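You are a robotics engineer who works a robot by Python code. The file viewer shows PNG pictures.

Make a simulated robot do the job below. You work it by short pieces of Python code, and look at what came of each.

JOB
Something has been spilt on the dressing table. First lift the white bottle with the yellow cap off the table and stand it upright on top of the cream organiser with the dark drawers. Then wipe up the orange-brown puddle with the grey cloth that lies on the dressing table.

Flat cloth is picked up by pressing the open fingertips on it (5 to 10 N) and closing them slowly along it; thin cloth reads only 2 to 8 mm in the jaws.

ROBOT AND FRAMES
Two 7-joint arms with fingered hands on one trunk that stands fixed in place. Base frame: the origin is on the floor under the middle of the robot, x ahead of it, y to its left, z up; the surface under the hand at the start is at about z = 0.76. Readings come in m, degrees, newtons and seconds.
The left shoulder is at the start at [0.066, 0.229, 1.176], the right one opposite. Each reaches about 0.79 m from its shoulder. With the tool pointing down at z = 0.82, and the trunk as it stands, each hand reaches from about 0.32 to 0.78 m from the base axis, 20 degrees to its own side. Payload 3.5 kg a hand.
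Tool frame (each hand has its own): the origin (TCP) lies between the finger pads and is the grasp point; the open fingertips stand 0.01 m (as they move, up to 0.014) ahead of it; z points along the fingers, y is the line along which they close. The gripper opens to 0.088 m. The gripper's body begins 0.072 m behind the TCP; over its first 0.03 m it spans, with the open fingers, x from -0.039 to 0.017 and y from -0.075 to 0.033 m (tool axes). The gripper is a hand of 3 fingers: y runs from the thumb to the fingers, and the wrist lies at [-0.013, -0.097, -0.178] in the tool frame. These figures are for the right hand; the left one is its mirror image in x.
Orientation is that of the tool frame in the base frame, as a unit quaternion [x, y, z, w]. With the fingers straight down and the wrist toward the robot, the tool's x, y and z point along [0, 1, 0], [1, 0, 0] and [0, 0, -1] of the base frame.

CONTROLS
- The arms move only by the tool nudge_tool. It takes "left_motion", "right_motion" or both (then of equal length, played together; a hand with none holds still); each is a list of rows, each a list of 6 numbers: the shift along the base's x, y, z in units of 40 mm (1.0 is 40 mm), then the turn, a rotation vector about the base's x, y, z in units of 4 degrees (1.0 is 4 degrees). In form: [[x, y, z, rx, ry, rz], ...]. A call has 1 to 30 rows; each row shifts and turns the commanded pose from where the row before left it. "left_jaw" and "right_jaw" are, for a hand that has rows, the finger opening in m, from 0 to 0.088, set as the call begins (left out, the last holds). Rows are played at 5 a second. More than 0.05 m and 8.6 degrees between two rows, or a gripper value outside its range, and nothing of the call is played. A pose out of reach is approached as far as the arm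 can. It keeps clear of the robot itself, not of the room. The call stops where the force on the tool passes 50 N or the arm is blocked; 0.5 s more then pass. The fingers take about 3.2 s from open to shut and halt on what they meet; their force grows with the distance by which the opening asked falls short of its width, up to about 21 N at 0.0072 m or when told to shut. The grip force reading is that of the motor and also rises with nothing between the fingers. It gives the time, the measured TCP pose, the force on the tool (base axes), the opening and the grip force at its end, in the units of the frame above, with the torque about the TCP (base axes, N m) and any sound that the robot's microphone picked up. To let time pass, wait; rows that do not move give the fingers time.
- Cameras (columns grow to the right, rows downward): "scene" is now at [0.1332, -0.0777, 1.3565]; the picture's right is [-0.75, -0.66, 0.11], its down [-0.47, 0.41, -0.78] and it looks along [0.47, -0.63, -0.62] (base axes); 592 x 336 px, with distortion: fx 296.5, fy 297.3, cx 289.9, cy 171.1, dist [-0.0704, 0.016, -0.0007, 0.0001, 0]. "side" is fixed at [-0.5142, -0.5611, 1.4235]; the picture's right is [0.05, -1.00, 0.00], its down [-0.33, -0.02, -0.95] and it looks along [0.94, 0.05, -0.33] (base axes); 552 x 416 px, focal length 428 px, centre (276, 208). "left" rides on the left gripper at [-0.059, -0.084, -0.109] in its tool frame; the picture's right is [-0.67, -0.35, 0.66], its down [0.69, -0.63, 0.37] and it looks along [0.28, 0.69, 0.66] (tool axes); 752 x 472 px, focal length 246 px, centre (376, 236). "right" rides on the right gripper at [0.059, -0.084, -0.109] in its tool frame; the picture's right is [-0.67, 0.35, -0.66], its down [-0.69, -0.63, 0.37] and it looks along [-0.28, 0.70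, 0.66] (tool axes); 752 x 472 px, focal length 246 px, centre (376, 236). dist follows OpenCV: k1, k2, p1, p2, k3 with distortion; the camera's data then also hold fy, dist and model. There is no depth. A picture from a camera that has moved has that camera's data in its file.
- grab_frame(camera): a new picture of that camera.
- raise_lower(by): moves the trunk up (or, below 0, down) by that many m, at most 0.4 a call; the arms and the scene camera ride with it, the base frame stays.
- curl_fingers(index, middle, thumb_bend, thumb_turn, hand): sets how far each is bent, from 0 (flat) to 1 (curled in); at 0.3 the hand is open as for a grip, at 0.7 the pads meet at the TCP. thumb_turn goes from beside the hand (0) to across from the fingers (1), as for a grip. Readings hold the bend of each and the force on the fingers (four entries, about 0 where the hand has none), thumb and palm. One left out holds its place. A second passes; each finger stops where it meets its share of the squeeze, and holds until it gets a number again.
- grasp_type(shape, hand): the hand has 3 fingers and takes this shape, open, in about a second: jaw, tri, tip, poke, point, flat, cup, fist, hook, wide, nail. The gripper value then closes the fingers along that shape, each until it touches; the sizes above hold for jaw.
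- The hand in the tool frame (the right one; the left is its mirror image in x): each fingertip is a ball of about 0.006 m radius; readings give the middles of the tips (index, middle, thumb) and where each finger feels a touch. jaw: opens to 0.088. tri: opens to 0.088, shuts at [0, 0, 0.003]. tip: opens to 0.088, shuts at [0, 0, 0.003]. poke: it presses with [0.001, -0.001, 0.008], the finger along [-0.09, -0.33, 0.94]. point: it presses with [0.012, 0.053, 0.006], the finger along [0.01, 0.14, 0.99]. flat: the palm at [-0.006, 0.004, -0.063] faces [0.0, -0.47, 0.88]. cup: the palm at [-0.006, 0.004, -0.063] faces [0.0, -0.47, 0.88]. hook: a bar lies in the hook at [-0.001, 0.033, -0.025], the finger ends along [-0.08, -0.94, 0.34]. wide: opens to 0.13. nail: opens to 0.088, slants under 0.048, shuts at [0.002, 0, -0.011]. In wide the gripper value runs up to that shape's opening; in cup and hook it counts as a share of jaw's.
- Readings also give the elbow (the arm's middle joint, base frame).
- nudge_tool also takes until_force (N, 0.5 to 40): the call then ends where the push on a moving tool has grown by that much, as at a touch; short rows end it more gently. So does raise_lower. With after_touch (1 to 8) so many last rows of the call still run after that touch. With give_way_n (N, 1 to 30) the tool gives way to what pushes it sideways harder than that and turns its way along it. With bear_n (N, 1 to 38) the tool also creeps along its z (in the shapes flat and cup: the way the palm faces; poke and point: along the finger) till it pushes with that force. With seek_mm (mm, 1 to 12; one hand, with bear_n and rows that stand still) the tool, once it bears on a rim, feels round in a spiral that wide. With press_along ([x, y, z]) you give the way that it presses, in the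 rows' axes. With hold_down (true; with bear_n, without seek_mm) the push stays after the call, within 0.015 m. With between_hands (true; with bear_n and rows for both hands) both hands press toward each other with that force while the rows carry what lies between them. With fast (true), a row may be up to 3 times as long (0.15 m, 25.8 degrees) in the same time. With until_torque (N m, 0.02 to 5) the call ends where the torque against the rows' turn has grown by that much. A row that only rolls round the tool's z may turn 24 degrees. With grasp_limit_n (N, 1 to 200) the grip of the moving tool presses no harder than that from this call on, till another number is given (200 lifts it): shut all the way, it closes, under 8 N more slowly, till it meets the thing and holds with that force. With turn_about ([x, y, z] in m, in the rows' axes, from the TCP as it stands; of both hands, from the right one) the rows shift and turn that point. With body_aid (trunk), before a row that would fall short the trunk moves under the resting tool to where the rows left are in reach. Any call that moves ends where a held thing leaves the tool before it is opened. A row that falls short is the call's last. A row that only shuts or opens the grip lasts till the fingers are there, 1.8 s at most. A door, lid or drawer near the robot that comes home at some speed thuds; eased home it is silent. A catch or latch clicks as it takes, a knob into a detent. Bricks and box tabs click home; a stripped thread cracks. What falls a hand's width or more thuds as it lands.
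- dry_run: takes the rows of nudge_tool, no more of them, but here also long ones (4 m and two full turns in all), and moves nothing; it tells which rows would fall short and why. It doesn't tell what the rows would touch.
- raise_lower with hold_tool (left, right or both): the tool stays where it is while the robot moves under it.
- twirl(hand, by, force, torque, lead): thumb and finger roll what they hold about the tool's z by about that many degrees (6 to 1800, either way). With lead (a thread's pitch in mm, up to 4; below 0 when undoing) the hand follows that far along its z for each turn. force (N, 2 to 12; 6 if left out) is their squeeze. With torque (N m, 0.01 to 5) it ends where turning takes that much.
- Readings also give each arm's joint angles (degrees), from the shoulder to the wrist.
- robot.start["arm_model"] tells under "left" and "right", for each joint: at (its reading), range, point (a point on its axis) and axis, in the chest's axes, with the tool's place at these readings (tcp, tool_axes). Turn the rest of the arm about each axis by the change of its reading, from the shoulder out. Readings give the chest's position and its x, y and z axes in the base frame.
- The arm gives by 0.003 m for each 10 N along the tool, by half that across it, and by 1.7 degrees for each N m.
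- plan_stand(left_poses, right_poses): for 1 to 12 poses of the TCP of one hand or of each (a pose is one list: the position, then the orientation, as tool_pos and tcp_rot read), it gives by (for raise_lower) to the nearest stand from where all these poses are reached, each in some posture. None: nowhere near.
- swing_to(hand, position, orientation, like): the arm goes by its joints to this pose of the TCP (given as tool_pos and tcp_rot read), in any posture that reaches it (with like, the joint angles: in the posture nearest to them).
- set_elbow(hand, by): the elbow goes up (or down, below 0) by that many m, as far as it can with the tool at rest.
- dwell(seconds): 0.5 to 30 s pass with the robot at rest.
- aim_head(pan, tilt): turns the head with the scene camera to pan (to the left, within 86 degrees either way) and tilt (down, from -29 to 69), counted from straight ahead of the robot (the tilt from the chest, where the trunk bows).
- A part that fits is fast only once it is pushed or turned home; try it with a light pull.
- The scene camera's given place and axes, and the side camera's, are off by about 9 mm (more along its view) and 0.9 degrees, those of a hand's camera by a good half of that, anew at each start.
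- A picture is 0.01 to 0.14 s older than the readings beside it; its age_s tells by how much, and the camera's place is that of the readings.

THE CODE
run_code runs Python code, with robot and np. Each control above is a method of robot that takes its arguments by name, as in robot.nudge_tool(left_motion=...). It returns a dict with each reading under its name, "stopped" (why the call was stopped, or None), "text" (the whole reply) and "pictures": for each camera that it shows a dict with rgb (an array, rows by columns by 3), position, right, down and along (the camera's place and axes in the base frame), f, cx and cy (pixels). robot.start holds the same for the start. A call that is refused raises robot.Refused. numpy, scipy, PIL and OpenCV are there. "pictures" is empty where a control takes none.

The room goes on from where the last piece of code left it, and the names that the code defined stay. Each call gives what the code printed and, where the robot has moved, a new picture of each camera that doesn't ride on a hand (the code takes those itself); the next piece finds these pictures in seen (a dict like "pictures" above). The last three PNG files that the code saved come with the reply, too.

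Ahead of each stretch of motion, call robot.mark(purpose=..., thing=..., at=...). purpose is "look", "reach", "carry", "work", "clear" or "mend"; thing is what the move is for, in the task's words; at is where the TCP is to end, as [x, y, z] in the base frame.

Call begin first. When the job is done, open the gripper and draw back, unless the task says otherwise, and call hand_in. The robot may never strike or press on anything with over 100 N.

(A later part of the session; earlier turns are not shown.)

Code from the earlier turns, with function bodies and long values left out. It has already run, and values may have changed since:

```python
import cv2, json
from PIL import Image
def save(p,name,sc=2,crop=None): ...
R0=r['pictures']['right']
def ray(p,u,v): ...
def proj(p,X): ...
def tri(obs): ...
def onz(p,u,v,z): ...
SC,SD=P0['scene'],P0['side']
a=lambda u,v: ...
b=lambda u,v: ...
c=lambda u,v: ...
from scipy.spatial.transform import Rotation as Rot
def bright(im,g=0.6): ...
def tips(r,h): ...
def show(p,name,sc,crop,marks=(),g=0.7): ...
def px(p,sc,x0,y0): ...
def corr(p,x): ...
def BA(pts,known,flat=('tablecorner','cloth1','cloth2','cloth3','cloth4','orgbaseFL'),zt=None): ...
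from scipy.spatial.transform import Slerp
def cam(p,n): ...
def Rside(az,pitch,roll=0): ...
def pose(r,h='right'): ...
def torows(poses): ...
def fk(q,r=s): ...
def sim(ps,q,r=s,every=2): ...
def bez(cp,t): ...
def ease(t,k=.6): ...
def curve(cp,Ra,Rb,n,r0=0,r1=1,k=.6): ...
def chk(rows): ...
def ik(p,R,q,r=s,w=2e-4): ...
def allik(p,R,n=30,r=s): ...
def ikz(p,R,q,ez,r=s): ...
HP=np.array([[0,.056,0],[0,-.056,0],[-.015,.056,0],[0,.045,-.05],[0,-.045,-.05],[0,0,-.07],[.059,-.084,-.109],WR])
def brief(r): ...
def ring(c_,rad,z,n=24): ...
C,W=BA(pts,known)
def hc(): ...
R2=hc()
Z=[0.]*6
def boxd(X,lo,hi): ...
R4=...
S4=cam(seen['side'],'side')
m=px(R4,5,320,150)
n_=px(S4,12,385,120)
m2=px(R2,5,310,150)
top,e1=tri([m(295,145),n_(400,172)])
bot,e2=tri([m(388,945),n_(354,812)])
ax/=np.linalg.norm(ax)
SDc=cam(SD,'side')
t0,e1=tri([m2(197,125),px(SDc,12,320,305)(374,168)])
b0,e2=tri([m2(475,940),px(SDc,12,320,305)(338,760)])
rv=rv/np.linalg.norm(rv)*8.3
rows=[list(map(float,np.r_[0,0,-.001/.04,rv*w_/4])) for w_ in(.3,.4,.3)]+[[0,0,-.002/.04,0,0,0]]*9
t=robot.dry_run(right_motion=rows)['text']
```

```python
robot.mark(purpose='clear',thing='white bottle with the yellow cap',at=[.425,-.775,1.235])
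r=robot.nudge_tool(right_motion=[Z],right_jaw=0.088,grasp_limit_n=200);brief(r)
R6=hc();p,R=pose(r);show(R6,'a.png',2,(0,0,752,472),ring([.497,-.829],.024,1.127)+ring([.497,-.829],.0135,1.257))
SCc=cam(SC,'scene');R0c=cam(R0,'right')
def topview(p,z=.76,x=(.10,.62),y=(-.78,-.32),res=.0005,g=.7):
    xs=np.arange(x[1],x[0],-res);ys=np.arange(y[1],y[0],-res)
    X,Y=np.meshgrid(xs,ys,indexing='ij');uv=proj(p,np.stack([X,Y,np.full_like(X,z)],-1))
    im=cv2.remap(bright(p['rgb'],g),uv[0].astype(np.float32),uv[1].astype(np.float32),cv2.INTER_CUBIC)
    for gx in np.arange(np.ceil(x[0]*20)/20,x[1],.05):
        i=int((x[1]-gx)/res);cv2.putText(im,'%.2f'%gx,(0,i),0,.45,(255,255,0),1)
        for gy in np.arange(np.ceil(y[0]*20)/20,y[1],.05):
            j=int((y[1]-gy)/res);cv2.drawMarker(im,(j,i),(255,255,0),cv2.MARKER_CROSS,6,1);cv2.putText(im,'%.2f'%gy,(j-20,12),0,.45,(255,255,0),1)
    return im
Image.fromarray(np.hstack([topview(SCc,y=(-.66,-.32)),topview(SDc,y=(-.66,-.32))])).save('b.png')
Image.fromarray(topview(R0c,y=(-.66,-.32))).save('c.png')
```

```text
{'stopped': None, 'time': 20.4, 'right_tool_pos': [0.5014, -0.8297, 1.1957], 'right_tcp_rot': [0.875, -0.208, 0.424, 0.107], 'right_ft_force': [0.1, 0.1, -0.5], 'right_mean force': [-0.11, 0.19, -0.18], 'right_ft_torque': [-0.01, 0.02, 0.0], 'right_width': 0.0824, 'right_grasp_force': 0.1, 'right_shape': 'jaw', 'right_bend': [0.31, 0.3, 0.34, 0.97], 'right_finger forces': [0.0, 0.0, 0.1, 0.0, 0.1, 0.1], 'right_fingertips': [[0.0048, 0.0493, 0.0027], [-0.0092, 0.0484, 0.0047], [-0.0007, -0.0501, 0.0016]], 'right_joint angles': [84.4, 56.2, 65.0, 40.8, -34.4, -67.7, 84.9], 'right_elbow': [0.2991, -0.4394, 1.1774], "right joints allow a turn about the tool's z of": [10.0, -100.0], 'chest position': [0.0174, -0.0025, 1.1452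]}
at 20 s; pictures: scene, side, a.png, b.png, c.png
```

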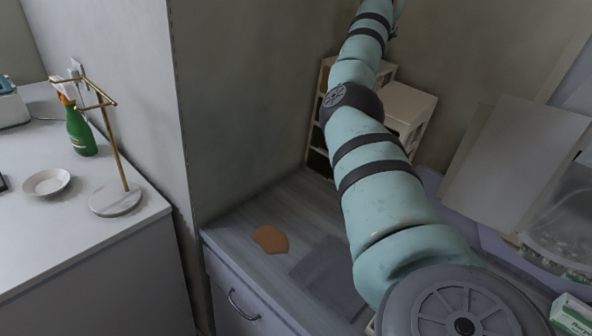

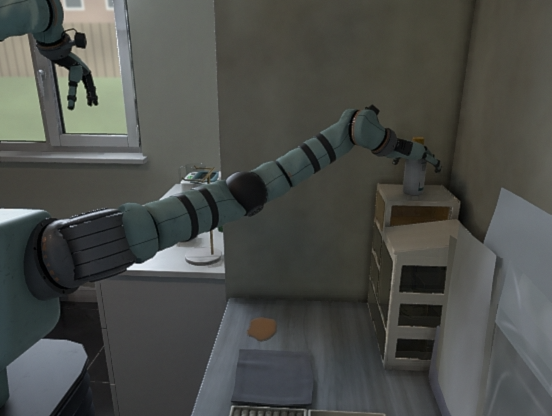

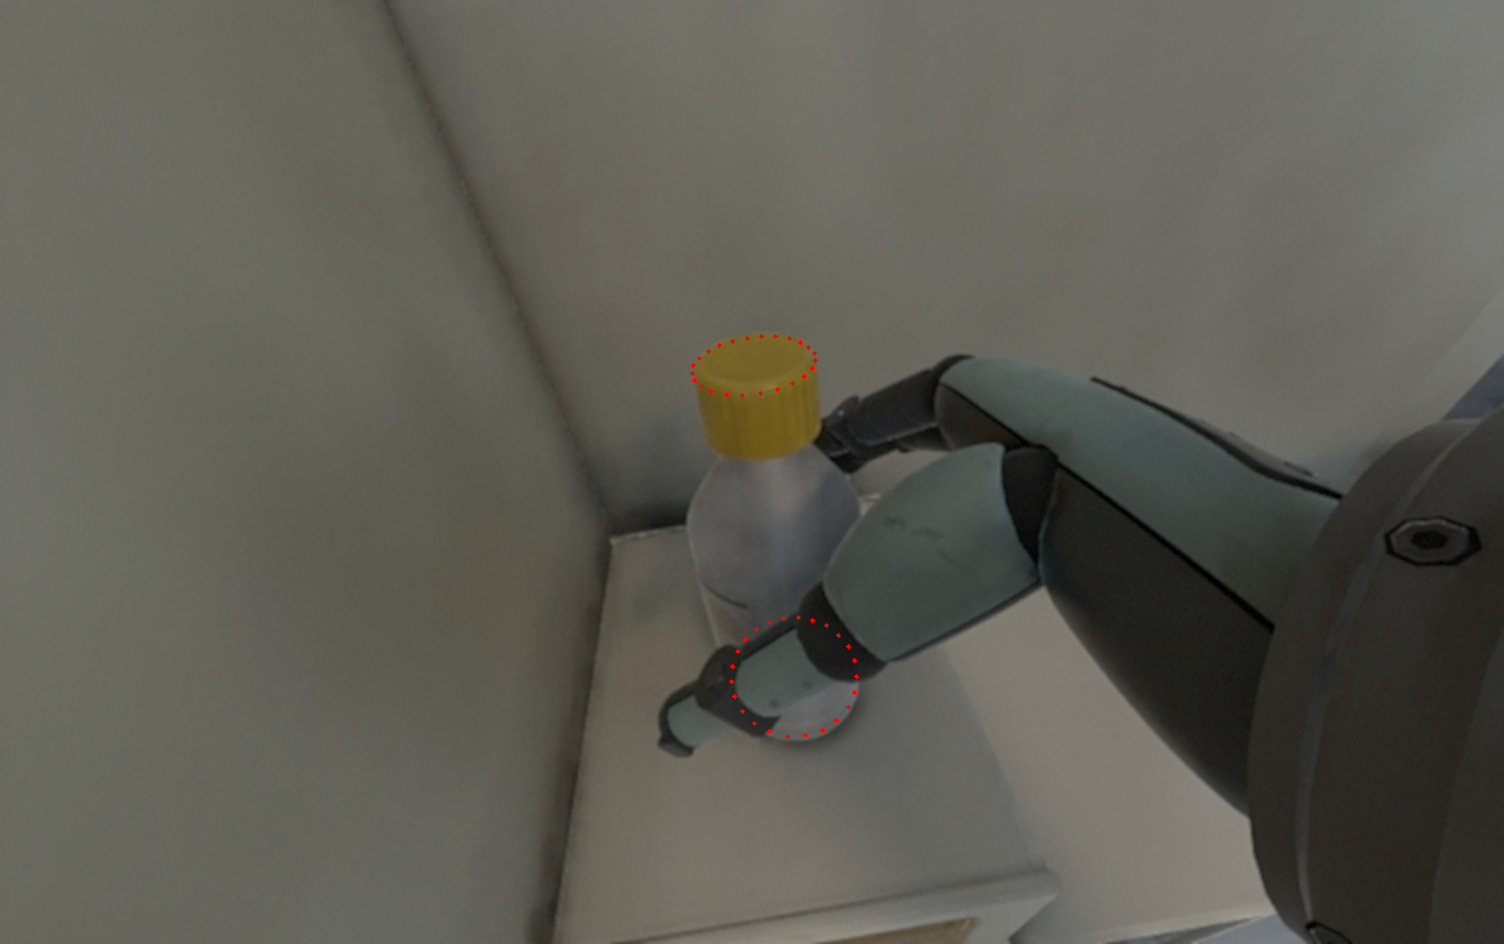

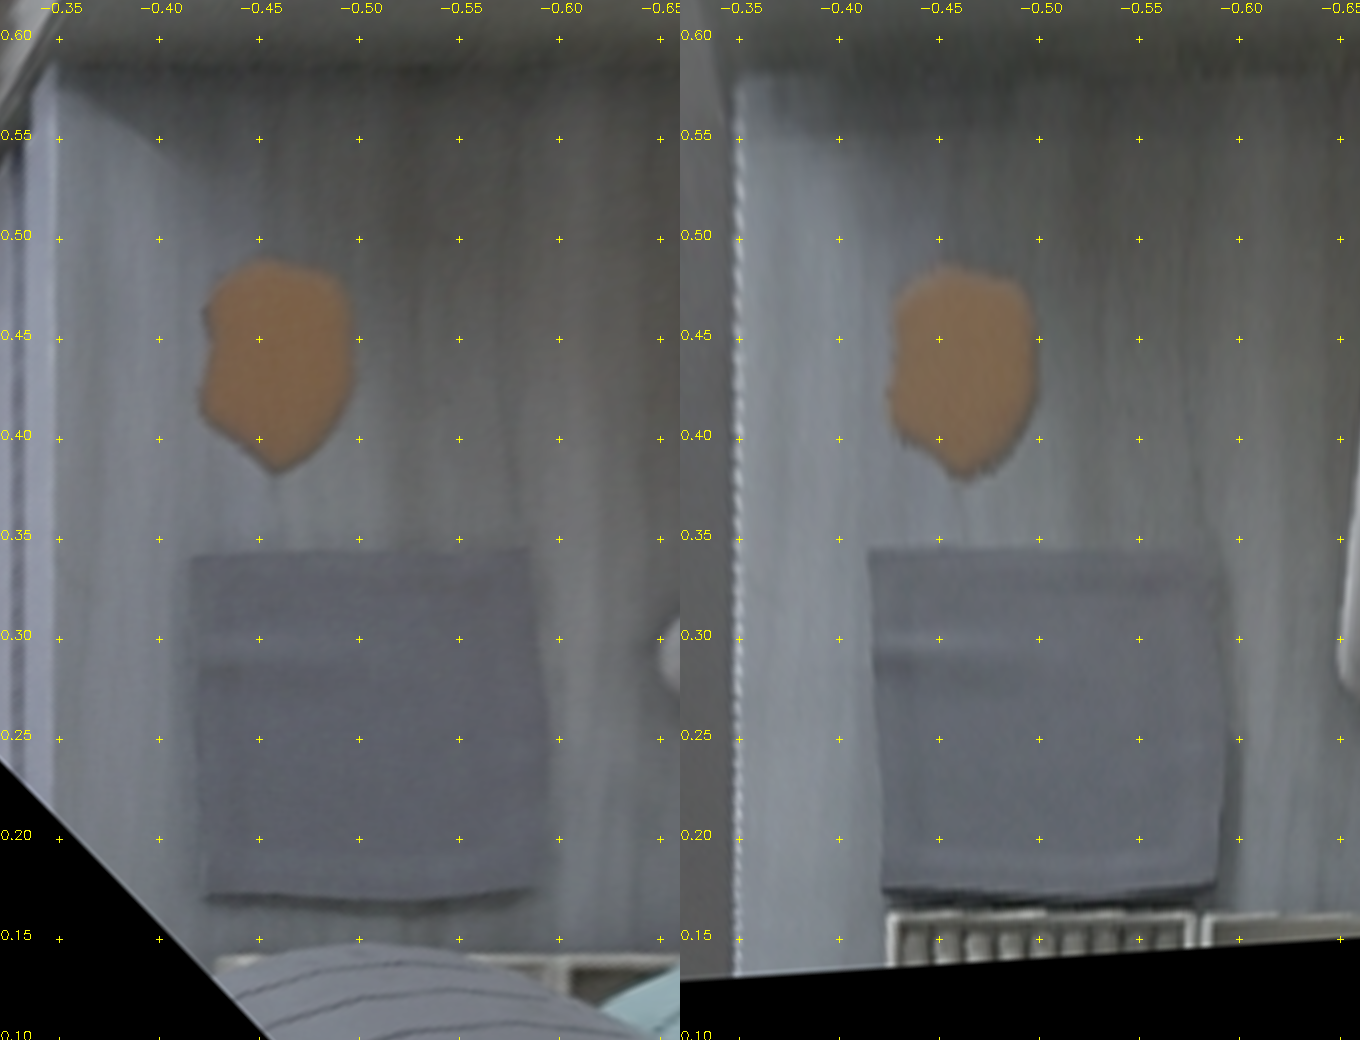

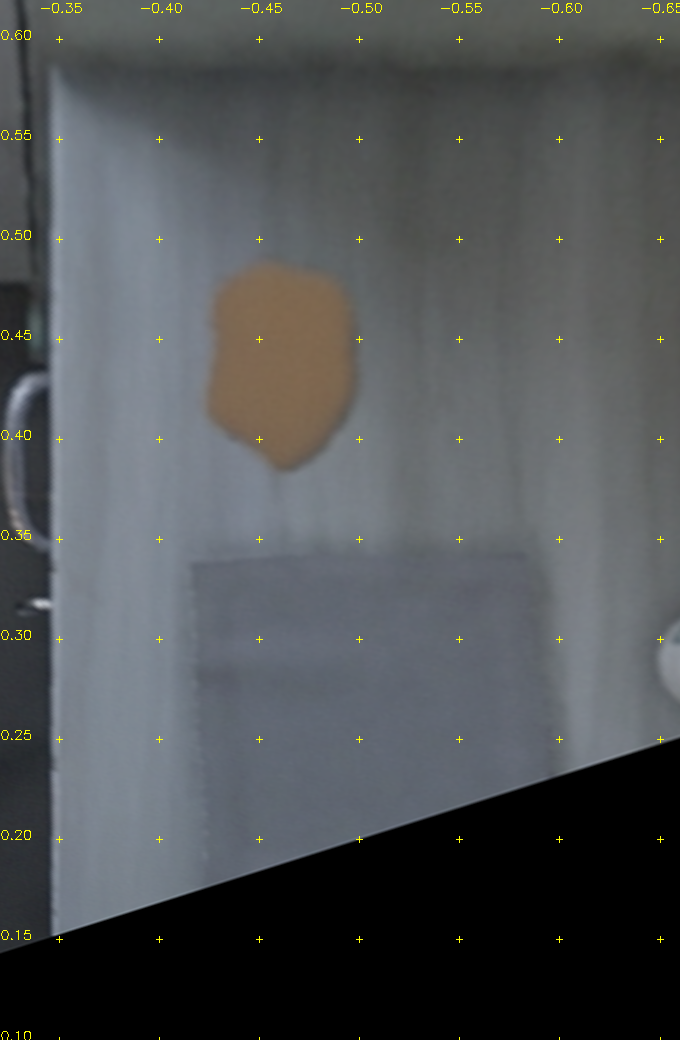

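```python
from scipy.interpolate import CubicSpline
def spline(wp,Ra,Rb,n,r0=0,r1=1,k=.6):
    wp=np.array(wp,float);d_=np.r_[0,np.cumsum(np.linalg.norm(np.diff(wp,axis=0),axis=1))];cs=CubicSpline(d_/d_[-1],wp,bc_type='natural')
    sl=Slerp([0,1],Rot.concatenate([Ra,Rb]))
    return [(cs(ease(t,k)),sl(ease(np.clip((t-r0)/(r1-r0),0,1),k))) for t in np.linspace(0,1,n+1)]
p,R=pose(r);CL=np.array([.262,-.505,.785]);bk=np.array([-np.cos(np.radians(27)),np.sin(np.radians(27)),0])
Rc=Rside(8,90)
ps=spline([p,p+bk*.04+[0,0,.012],p+bk*.08+[0,.003,.014],[.36,-.68,1.12],[.29,-.55,.93],CL],R,Rc,26,r0=.3,r1=.97,k=.7)
rows=torows(ps);chk(rows)
for q_,Rq in ps[:14]:
    X=q_+Rq.apply(HP);dd=np.hypot(np.maximum(np.hypot(X[:,0]-.497,X[:,1]+.829)-.025,0),np.maximum(X[:,2]-1.257,0))
    print(np.round(q_,3),'%.3f %.3f'%(dd.min(),min(boxd(X,[.29,-.93,.76],[.44,-.755,1.07]),boxd(X,[.435,-.93,.76],[.59,-.755,1.123]))))
ex=[(np.array(x_),Rc) for x_ in([.262,-.505,.77],[.49,-.49,.77],[.49,-.425,.77],[.33,-.425,.77])]
print(robot.dry_run(right_motion=torows(ps+ex))['text'])
sim(ps+ex,np.array(r['right_joint angles']),r,every=2)
```

```text
26 max step 0.03502696050974555 4.780984764338601
[ 0.501 -0.83   1.196] 0.026 0.062
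[ 0.494 -0.826  1.199] 0.030 0.065
[ 0.483 -0.82   1.203] 0.032 0.069
[ 0.469 -0.813  1.207] 0.039 0.073
[ 0.452 -0.804  1.21 ] 0.050 0.078
[ 0.433 -0.792  1.21 ] 0.066 0.084
[ 0.415 -0.778  1.205] 0.082 0.086
[ 0.4   -0.76   1.195] 0.099 0.085
[ 0.387 -0.74   1.18 ] 0.116 0.089
[ 0.376 -0.718  1.16 ] 0.133 0.079
[ 0.366 -0.695  1.136] 0.150 0.058
[ 0.357 -0.672  1.112] 0.168 0.048
[ 0.347 -0.65   1.087] 0.187 0.056
[ 0.337 -0.63   1.062] 0.206 0.072
every row is in reach
right fingertips at the last pose, as now bent (base frame): [[0.343, -0.473, 0.765], [0.329, -0.475, 0.764], [0.324, -0.376, 0.767]]
0 [ 0.501 -0.83   1.196] q [ 84.  57.  65.  40. -34. -67.  85.] err 0.000 elb [ 0.3  -0.44  1.18] wr [ 0.41 -0.68  1.29] 0.58
2 [ 0.483 -0.82   1.203] q [ 83.  53.  66.  50. -30. -72.  81.] err 0.000 elb [ 0.31 -0.43  1.16] wr [ 0.4  -0.67  1.3 ] 0.56
4 [ 0.452 -0.804  1.21 ] q [ 82.  49.  68.  64. -25. -80.  75.] err 0.000 elb [ 0.32 -0.42  1.15] wr [ 0.36 -0.65  1.31] 0.53
6 [ 0.415 -0.778  1.205] q [ 80.  43.  71.  80. -21. -87.  69.] err 0.000 elb [ 0.33 -0.4   1.13] wr [ 0.33 -0.62  1.3 ] 0.49
8 [ 0.387 -0.74   1.18 ] q [ 77.  35.  73.  96. -16. -93.  64.] err 0.000 elb [ 0.34 -0.37  1.1 ] wr [ 0.3  -0.59  1.28] 0.44
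10 [ 0.366 -0.695  1.136] q [ 73.  27.  75. 111. -12. -99.  59.] err 0.000 elb [ 0.35 -0.33  1.06] wr [ 0.28 -0.55  1.24] 0.39
12 [ 0.347 -0.65   1.087] q [  69.   18.   78.  122.   -8. -104.   53.] err 0.000 elb [ 0.34 -0.3   1.02] wr [ 0.26 -0.51  1.2 ] 0.34
14 [ 0.326 -0.611  1.036] q [  64.   10.   80.  131.   -4. -109.   48.] err 0.000 elb [ 0.33 -0.27  0.99] wr [ 0.25 -0.48  1.17] 0.31
16 [ 0.307 -0.578  0.985] q [  58.    3.   81.  137.   -0. -111.   43.] err 0.000 elb [ 0.3  -0.24  0.95] wr [ 0.23 -0.45  1.13] 0.28
18 [ 0.291 -0.552  0.934] q [  50.   -4.   81.  139.    2. -110.   40.] err 0.000 elb [ 0.27 -0.21  0.92] wr [ 0.23 -0.44  1.09] 0.28
20 [ 0.28  -0.533  0.885] q [  43.  -11.   79.  138.    2. -107.   38.] err 0.000 elb [ 0.23 -0.19  0.89] wr [ 0.23 -0.43  1.05] 0.29
22 [ 0.271 -0.52   0.841] q [  35.  -15.   76.  135.    1. -102.   37.] err 0.000 elb [ 0.19 -0.17  0.87] wr [ 0.23 -0.42  1.01] 0.30
24 [ 0.265 -0.511  0.807] q [ 29. -17.  71. 132.  -0. -99.  37.] err 0.000 elb [ 0.16 -0.16  0.86] wr [ 0.24 -0.42  0.98] 0.32
26 [ 0.262 -0.505  0.785] q [ 24. -19.  68. 130.  -1. -96.  39.] err 0.000 elb [ 0.14 -0.16  0.86] wr [ 0.24 -0.41  0.96] 0.33
28 [ 0.49 -0.49  0.77] q [ 43.  -4.  54.  87. -24. -90.  66.] err 0.001 elb [ 0.25 -0.21  0.9 ] wr [ 0.46 -0.4   0.95] 0.49
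30 [ 0.33  -0.425  0.77 ] q [ 17. -23.  43. 125. -15. -98.  61.] err 0.001 elb [ 0.11 -0.14  0.86] wr [ 0.3  -0.33  0.95] 0.34
at 20 s; pictures: scene, side
```

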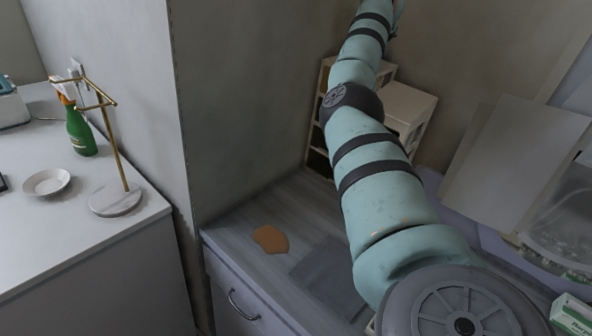

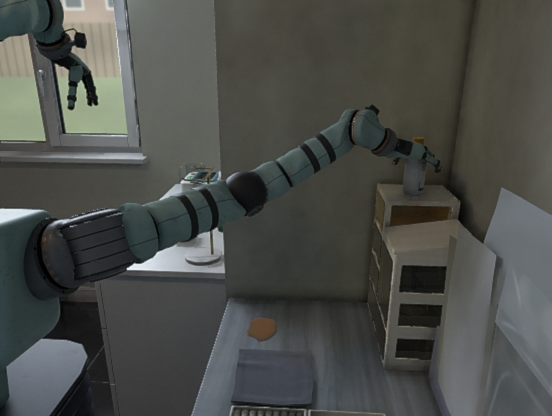

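```python
p,R=pose(r);Rc=Rside(20,90)
P1=p+bk*.085+[0,.003,.018]
psa=curve([p,p+bk*.04+[0,0,.018],P1],R,R,5,k=.5)
psb=spline([P1,[.385,-.735,1.185],[.345,-.645,1.08],[.29,-.55,.93],CL],R,Rc,20,r0=.12,r1=.97,k=.6)
chk(torows(psb))
for q_,Rq in psb[:9]:
    X=q_+Rq.apply(HP);print(np.round(q_,3),'%.3f'%(min(boxd(X,[.29,-.93,.76],[.44,-.755,1.07]),boxd(X,[.435,-.93,.76],[.59,-.755,1.123]))))
ex=[(np.array(x_),Rc) for x_ in([.262,-.505,.77],[.49,-.49,.77],[.49,-.425,.77],[.33,-.425,.77])]
t=robot.dry_run(right_motion=torows(psa+psb[1:]+ex))['text'];print(t)
if t.startswith('every'):
    robot.mark(purpose='clear',thing='white bottle with the yellow cap',at=P1.tolist())
    r=robot.nudge_tool(right_motion=torows(psa))
    if not r['stopped']:
        robot.mark(purpose='reach',thing='grey cloth',at=[.262,-.505,.772])
        r=robot.nudge_tool(right_motion=torows(psb),right_jaw=.062)
    brief(r)
    R7=hc();show(R7,'a.png',2,(0,0,752,472),[W['cloth%d'%i] for i in(1,2,3,4)]+[np.r_[t_[:2],.762] for t_ in tips(r,'right')])
```

```text
20 max step 0.03664996479583825 5.2422917424728315
[ 0.426 -0.788  1.214] 0.090
[ 0.417 -0.778  1.209] 0.090
[ 0.407 -0.765  1.203] 0.089
[ 0.394 -0.749  1.194] 0.091
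[ 0.382 -0.73   1.182] 0.097
[ 0.372 -0.711  1.164] 0.086
[ 0.363 -0.692  1.142] 0.067
[ 0.355 -0.671  1.116] 0.052
[ 0.347 -0.651  1.088] 0.054
every row is in reach
right fingertips at the last pose, as now bent (base frame): [[0.352, -0.47, 0.765], [0.339, -0.475, 0.764], [0.314, -0.378, 0.767]]
{'stopped': None, 'time': 27.1, 'right_tool_pos': [0.2602, -0.5044, 0.7851], 'right_tcp_rot': [0.985, 0.173, 0.001, 0.0], 'right_ft_force': [-0.4, 0.6, 0.3], 'right_ft_torque': [0.01, 0.0, 0.03], 'right_width': 0.064, 'right_grasp_force': 0.0, 'right_shape': 'jaw', 'right_bend': [0.41, 0.42, 0.41, 0.99], 'right_finger forces': [0.1, 0.0, 0.1, 0.0, 0.0, 0.1], 'right_fingertips': [[0.0054, 0.0371, 0.0042], [-0.0092, 0.0368, 0.0029], [0.0001, -0.0365, 0.0028]], 'right_joint angles': [-13.1, 12.5, 30.7, 130.1, 31.9, -110.1, 80.2], 'right_elbow': [-0.0363, -0.3214, 0.8625], "right joints allow a turn about the tool's z of": [160.0, -320.0], 'chest position': [0.015, -0.0014, 1.145]}
at 27 s; pictures: scene, side, a.png
```

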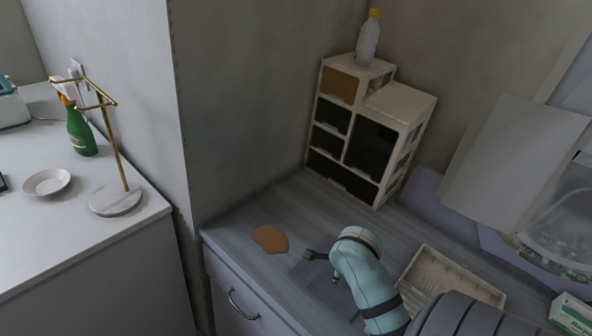

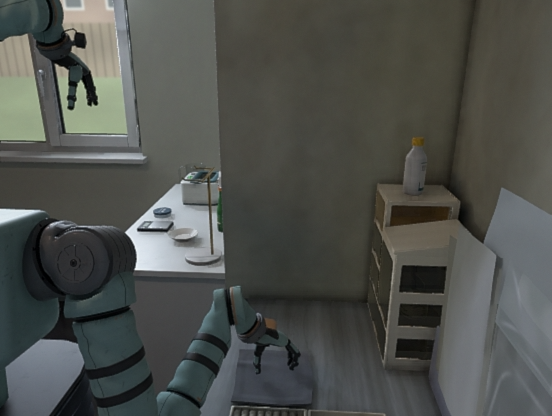

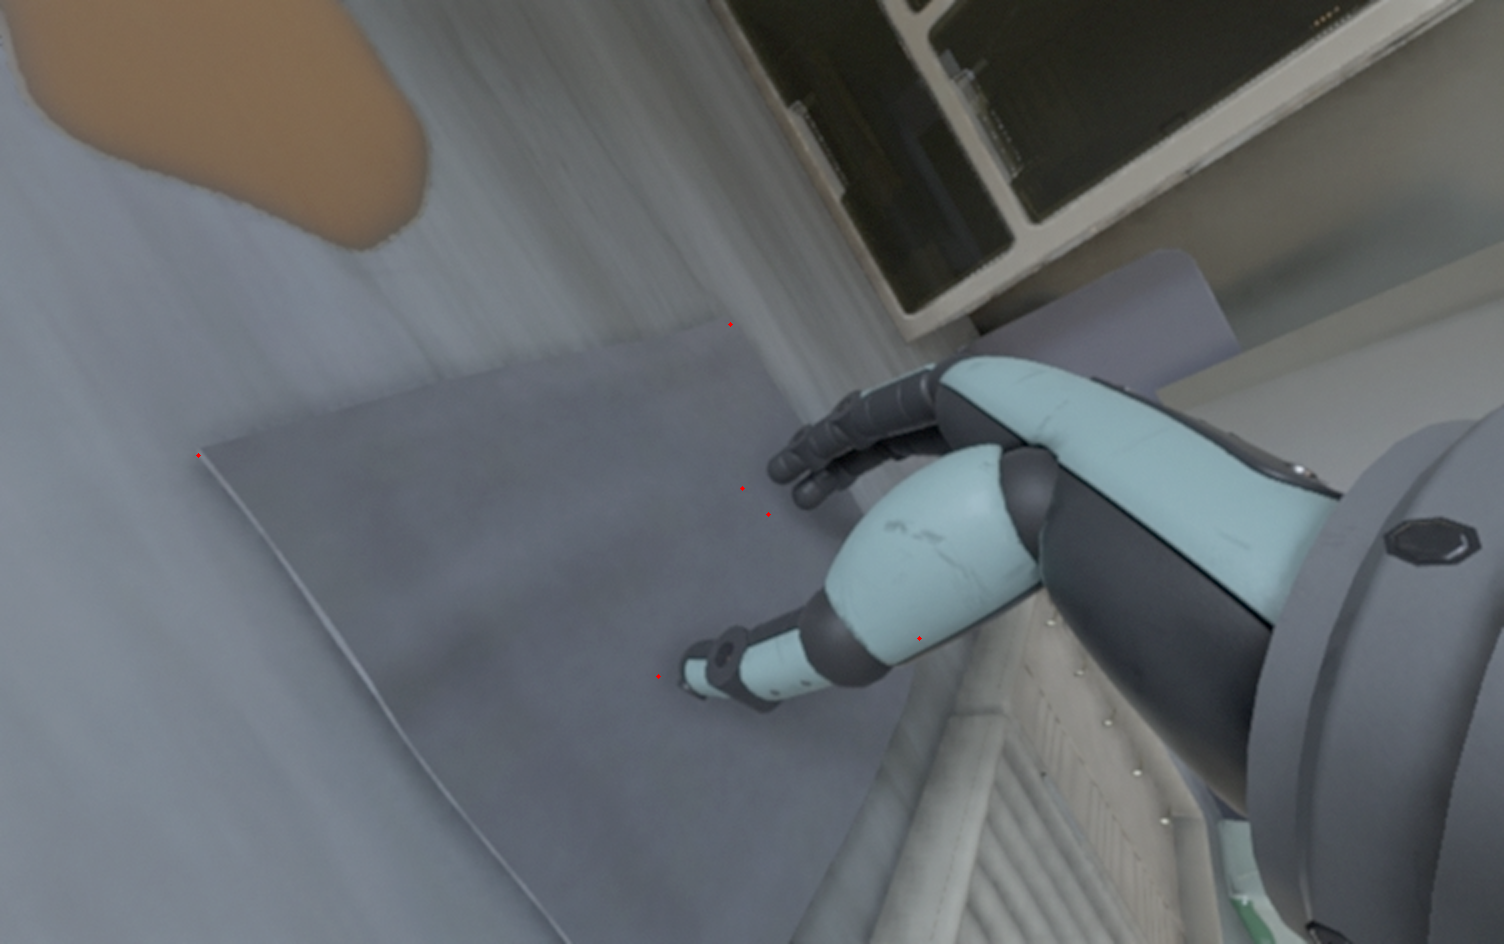

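```python
robot.mark(purpose='reach',thing='grey cloth',at=[.261,-.505,.770])
r=robot.nudge_tool(right_motion=[[0,0,-.004/.04,0,0,0]]*2+[[0,0,-.0025/.04,0,0,0]]*6,until_force=4);brief(r)
if r['stopped'] and r['right_tool_pos'][2]<.778:
    r=robot.nudge_tool(right_motion=[Z]*13,right_jaw=0.0,bear_n=7);brief(r)
R8=hc();show(R8,'a.png',2,(0,0,752,472))
show(cam(robot.grab_frame(camera='side')['pictures']['side'],'side'),'b.png',7,(200,290,350,416))
```

```text
{'stopped': "stopped in row 6 (right hand): the force on the tool changed by as much as was asked; the commanded pose now lies on the row's line, as far along as the tool got", 'time': 28.8, 'right_tool_pos': [0.262, -0.505, 0.7724], 'right_tcp_rot': [0.985, 0.173, 0.001, 0.0], 'right_ft_force': [0.6, -0.8, 2.3], 'right_ft_torque': [-0.02, 0.01, -0.03], 'right_width': 0.0482, 'right_grasp_force': 5.5, 'right_shape': 'jaw', 'right_bend': [0.47, 0.47, 0.47, 1.0], 'right_finger forces': [0.0, 0.0, 0.0, 0.0, 0.1, 0.0], 'right_fingertips': [[0.0049, 0.0308, 0.0039], [-0.0091, 0.0307, 0.0034], [0.0005, -0.0276, 0.003]], 'right_joint angles': [-13.6, 12.4, 29.4, 128.3, 29.7, -107.1, 79.9], 'right_elbow': [-0.0391, -0.3184, 0.8662], "right joints allow a turn about the tool's z of": [160.0, -310.0], 'chest position': [0.0151, -0.0013, 1.145]}
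{'stopped': None, 'time': 32.5, 'right_tool_pos': [0.2618, -0.5051, 0.7716], 'right_tcp_rot': [0.985, 0.174, 0.001, 0.001], 'right_ft_force': [2.9, 0.3, 7.3], 'right_mean force': [0.54, -0.88, 7.66], 'right_ft_torque': [-0.05, -0.03, 0.07], 'right_width': 0.0101, 'right_grasp_force': 21.1, 'right_shape': 'jaw', 'right_bend': [0.65, 0.67, 0.67, 1.0], 'right_finger forces': [0.0, 0.1, 0.0, 0.0, 0.0, 0.0], 'right_fingertips': [[-0.0004, 0.0111, 0.003], [-0.0081, 0.0102, 0.0026], [-0.0004, -0.0051, 0.0003]], 'right_joint angles': [-13.7, 12.4, 29.3, 128.0, 29.4, -106.4, 79.7], 'right_elbow': [-0.0391, -0.3184, 0.8662], "right joints allow a turn about the tool's z of": [160.0, -310.0], 'chest position': [0.0138, -0.0013, 1.1451]}
at 32 s; pictures: scene, side, a.png, b.png
```

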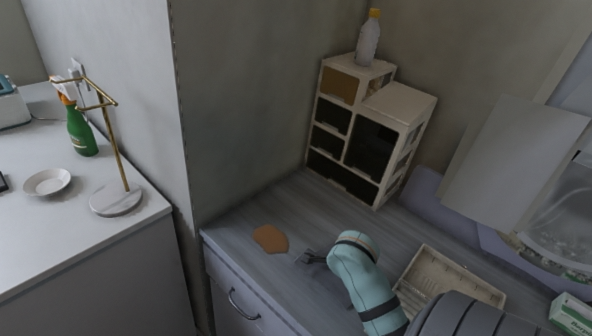

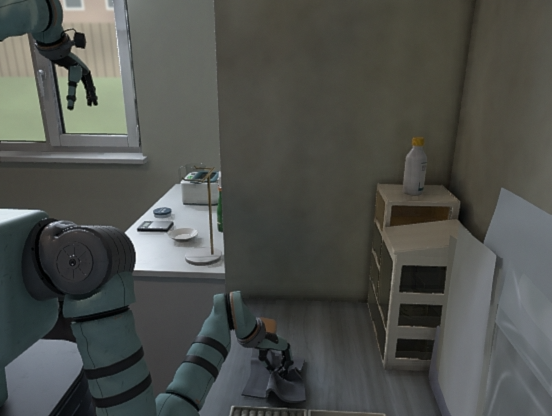

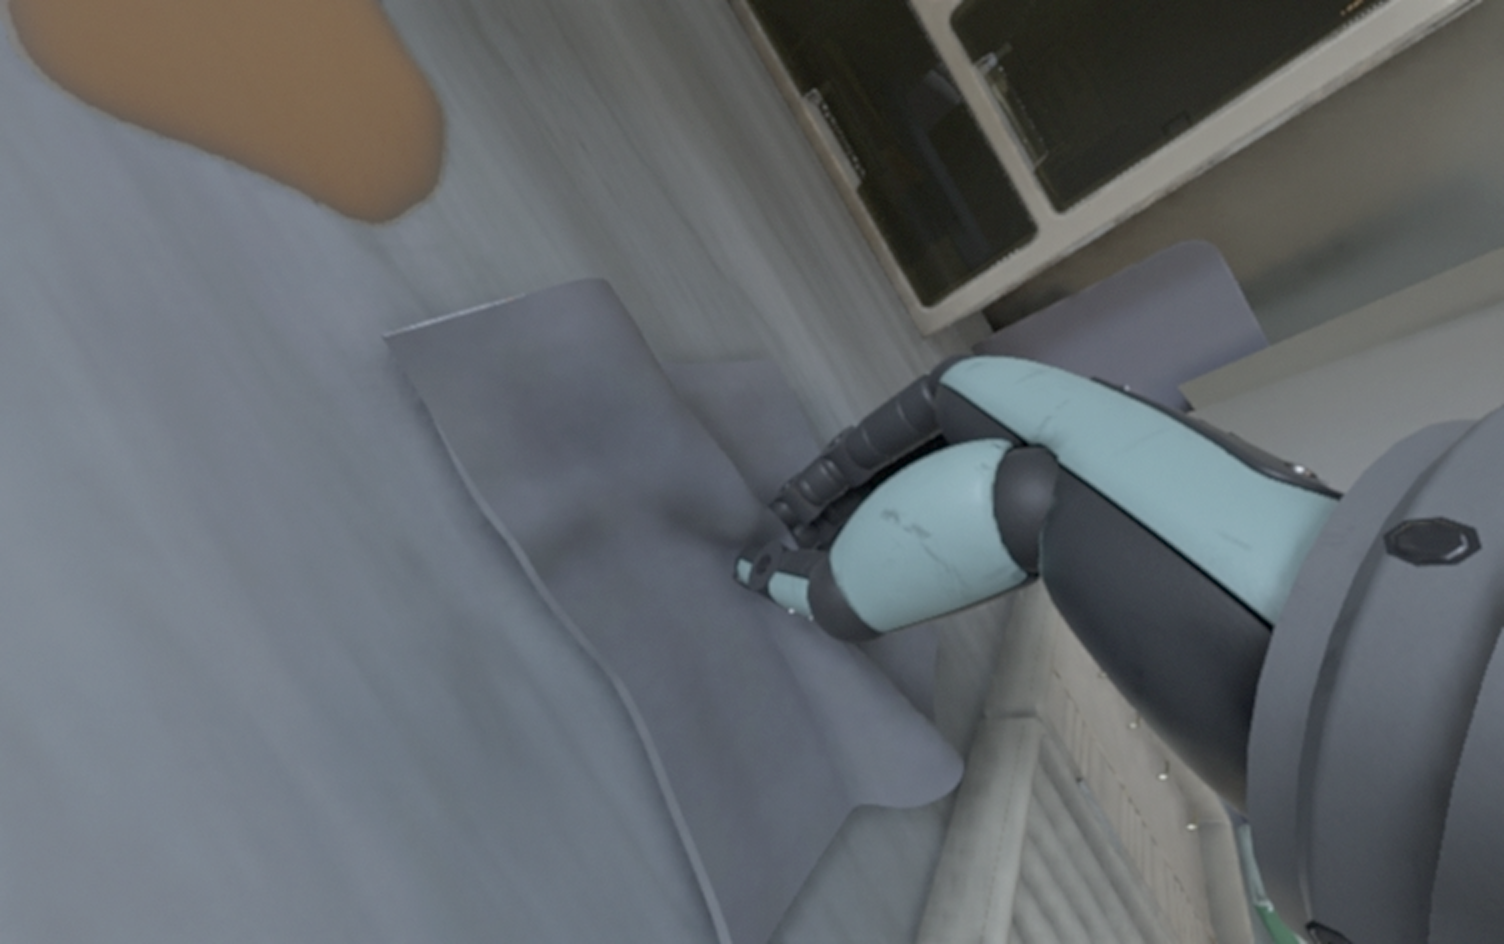

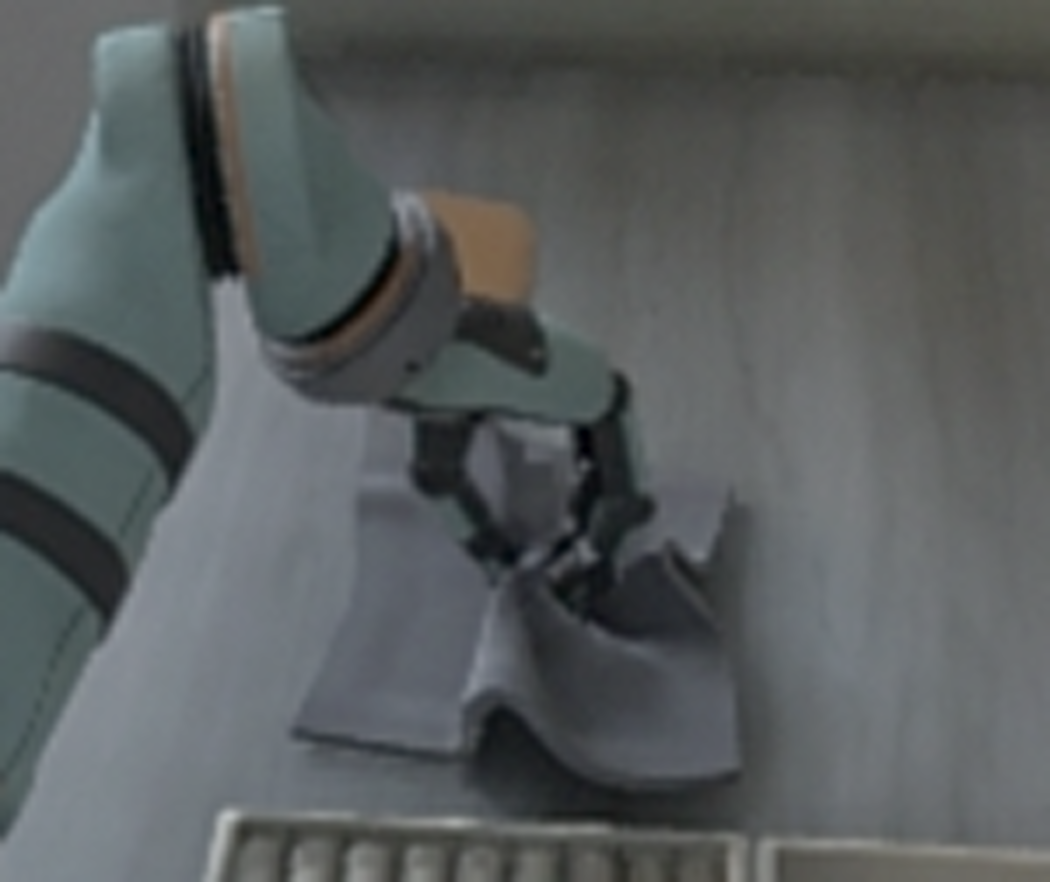

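```python
def flatrows(wp,n,k=.4):
    p,R=pose(r);wp=[p]+[[x_,y_,p[2]] for x_,y_ in wp]
    ps=spline(wp,R,R,n,k=k);A=np.array([q_ for q_,_ in ps]);print('span',A.min(0),A.max(0))
    rows=torows(ps);chk(rows);return rows
rows=flatrows([(.36,-.484),(.42,-.481),(.478,-.478)],16)
robot.mark(purpose='work',thing='orange-brown puddle',at=[.478,-.478,.772])
r=robot.nudge_tool(right_motion=rows,bear_n=5);brief(r)
def looks():
    global RH,SS,SN
    RH=hc();show(RH,'a.png',2,(0,0,752,472))
    SS=cam(robot.grab_frame(camera='side')['pictures']['side'],'side');SN=cam(robot.grab_frame(camera='scene')['pictures']['scene'],'scene')
    Image.fromarray(np.hstack([topview(q_,y=(-.64,-.32),res=.0006) for q_ in(SN,SS,RH)])).save('b.png')
looks()
```

```text
span [ 0.2618 -0.5051  0.7716] [ 0.478  -0.478   0.7716]
16 max step 0.016337388279182807 0.0
{'stopped': None, 'time': 36.0, 'right_tool_pos': [0.4772, -0.4766, 0.7725], 'right_tcp_rot': [0.985, 0.173, 0.0, 0.0], 'right_ft_force': [-2.4, 0.1, 4.9], 'right_ft_torque': [-0.02, 0.03, 0.03], 'right_width': 0.0094, 'right_grasp_force': 21.7, 'right_shape': 'jaw', 'right_bend': [0.65, 0.67, 0.67, 1.0], 'right_finger forces': [0.1, 0.0, 0.1, 0.0, 0.1, 0.1], 'right_fingertips': [[0.0013, 0.0112, 0.0036], [-0.0081, 0.0102, 0.0026], [-0.0004, -0.0051, 0.0003]], 'right_joint angles': [23.0, 15.2, 21.3, 94.3, 14.9, -109.2, 85.2], 'right_elbow': [0.1646, -0.3172, 0.8686], "right joints allow a turn about the tool's z of": [90.0, -170.0], 'chest position': [0.0143, -0.0016, 1.1451]}
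at 36 s; pictures: scene, side, a.png, b.png
```

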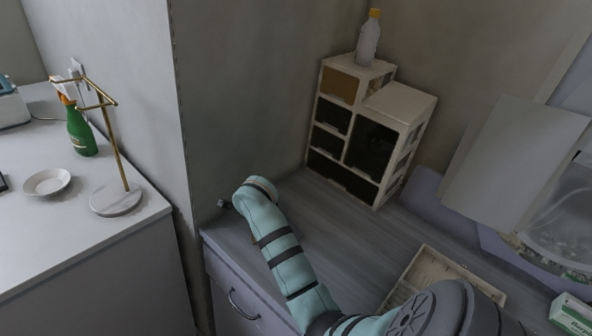

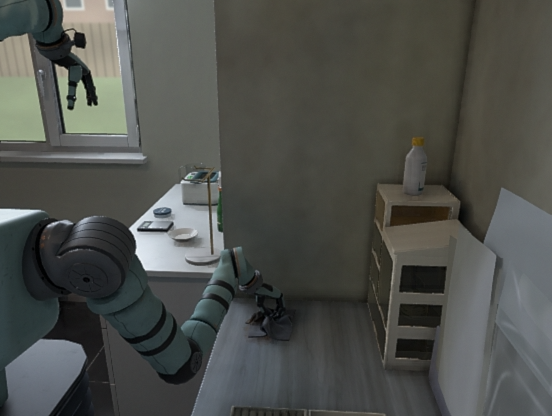

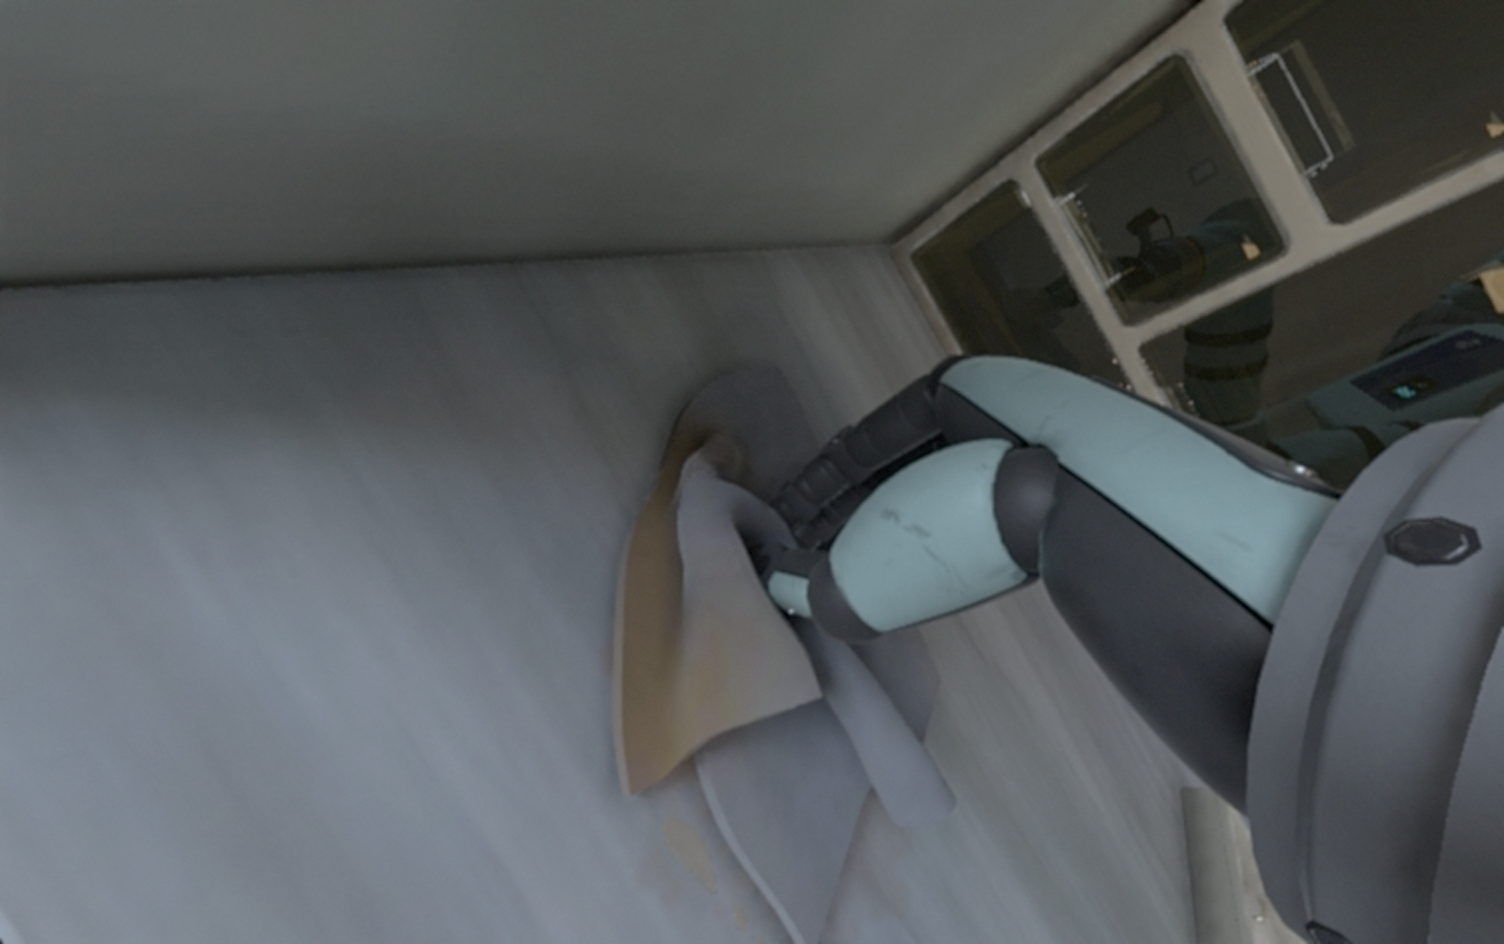

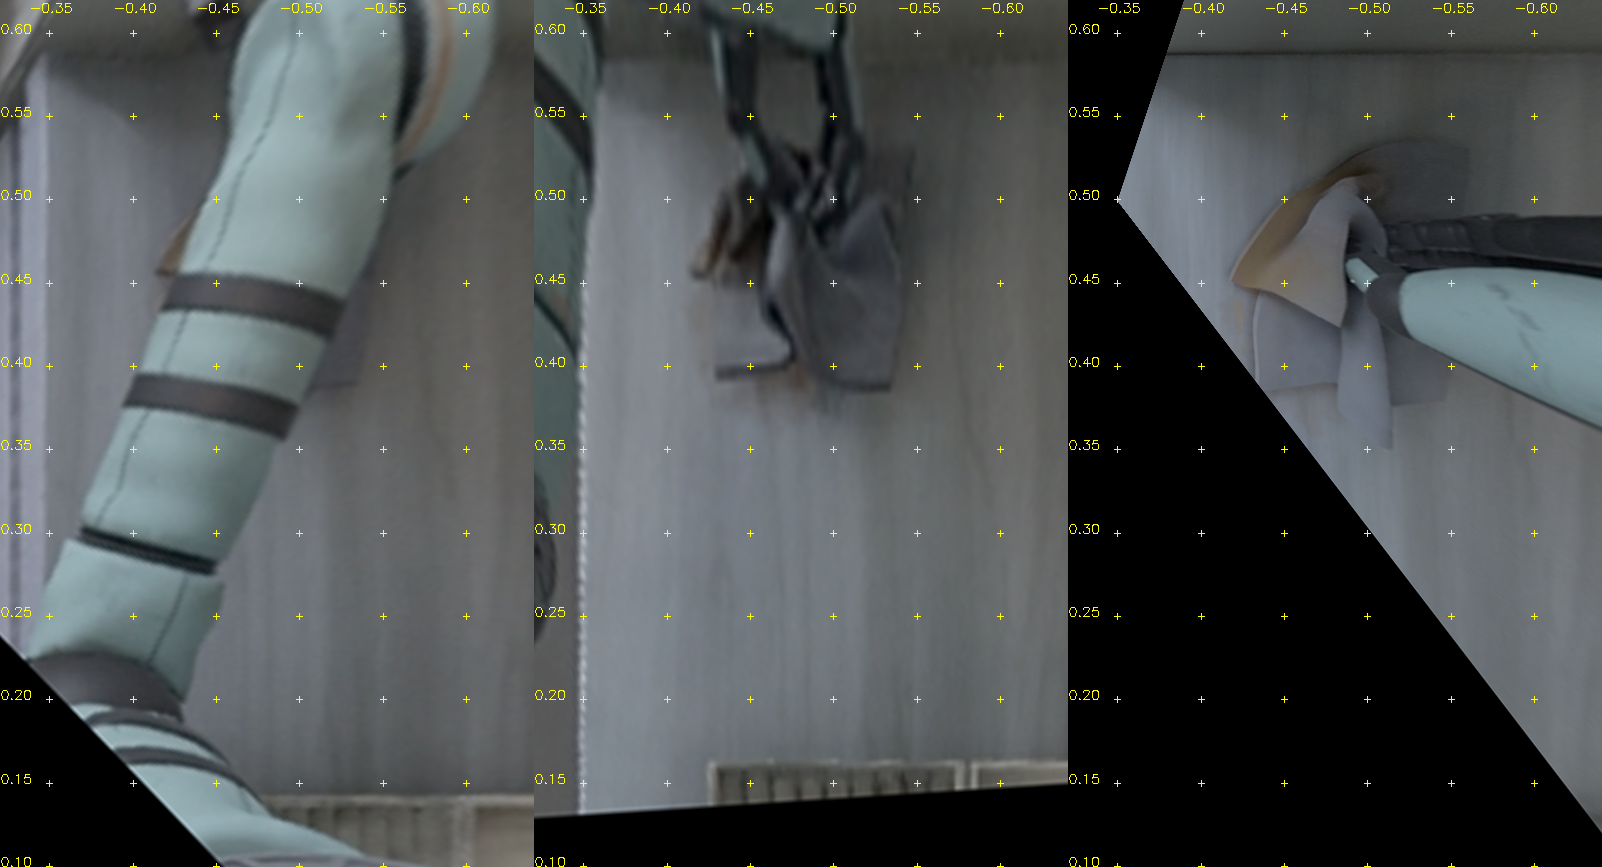

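```python
rows=flatrows([(.488,-.45),(.47,-.422),(.435,-.417),(.395,-.422),(.376,-.45),(.395,-.472),(.44,-.47),(.475,-.464),(.482,-.448),(.465,-.438),(.42,-.441),(.37,-.452),(.305,-.478)],30,k=.2)
robot.mark(purpose='work',thing='orange-brown puddle',at=[.305,-.478,.772])
r=robot.nudge_tool(right_motion=rows,bear_n=5);brief(r)
looks()
```

```text
span [ 0.305  -0.478   0.7725] [ 0.488  -0.4169  0.7725]
30 max step 0.01917878252967267 0.0
{'stopped': None, 'time': 42.5, 'right_tool_pos': [0.3066, -0.4789, 0.7726], 'right_tcp_rot': [0.985, 0.175, 0.003, 0.0], 'right_ft_force': [1.6, 1.0, 5.5], 'right_ft_torque': [-0.01, 0.0, 0.03], 'right_width': 0.0093, 'right_grasp_force': 21.0, 'right_shape': 'jaw', 'right_bend': [0.66, 0.67, 0.67, 1.0], 'right_finger forces': [0.1, 0.1, 0.1, 0.0, 0.1, 0.0], 'right_fingertips': [[0.0013, 0.0112, 0.0036], [-0.0099, 0.0091, 0.0022], [0.001, -0.0053, 0.0004]], 'right_joint angles': [-1.6, 2.3, 31.0, 125.9, 18.8, -108.6, 71.8], 'right_elbow': [0.0255, -0.2682, 0.8403], "right joints allow a turn about the tool's z of": [150.0, -320.0], 'chest position': [0.0139, -0.0013, 1.1451]}
at 42 s; pictures: scene, side, a.png, b.png
```

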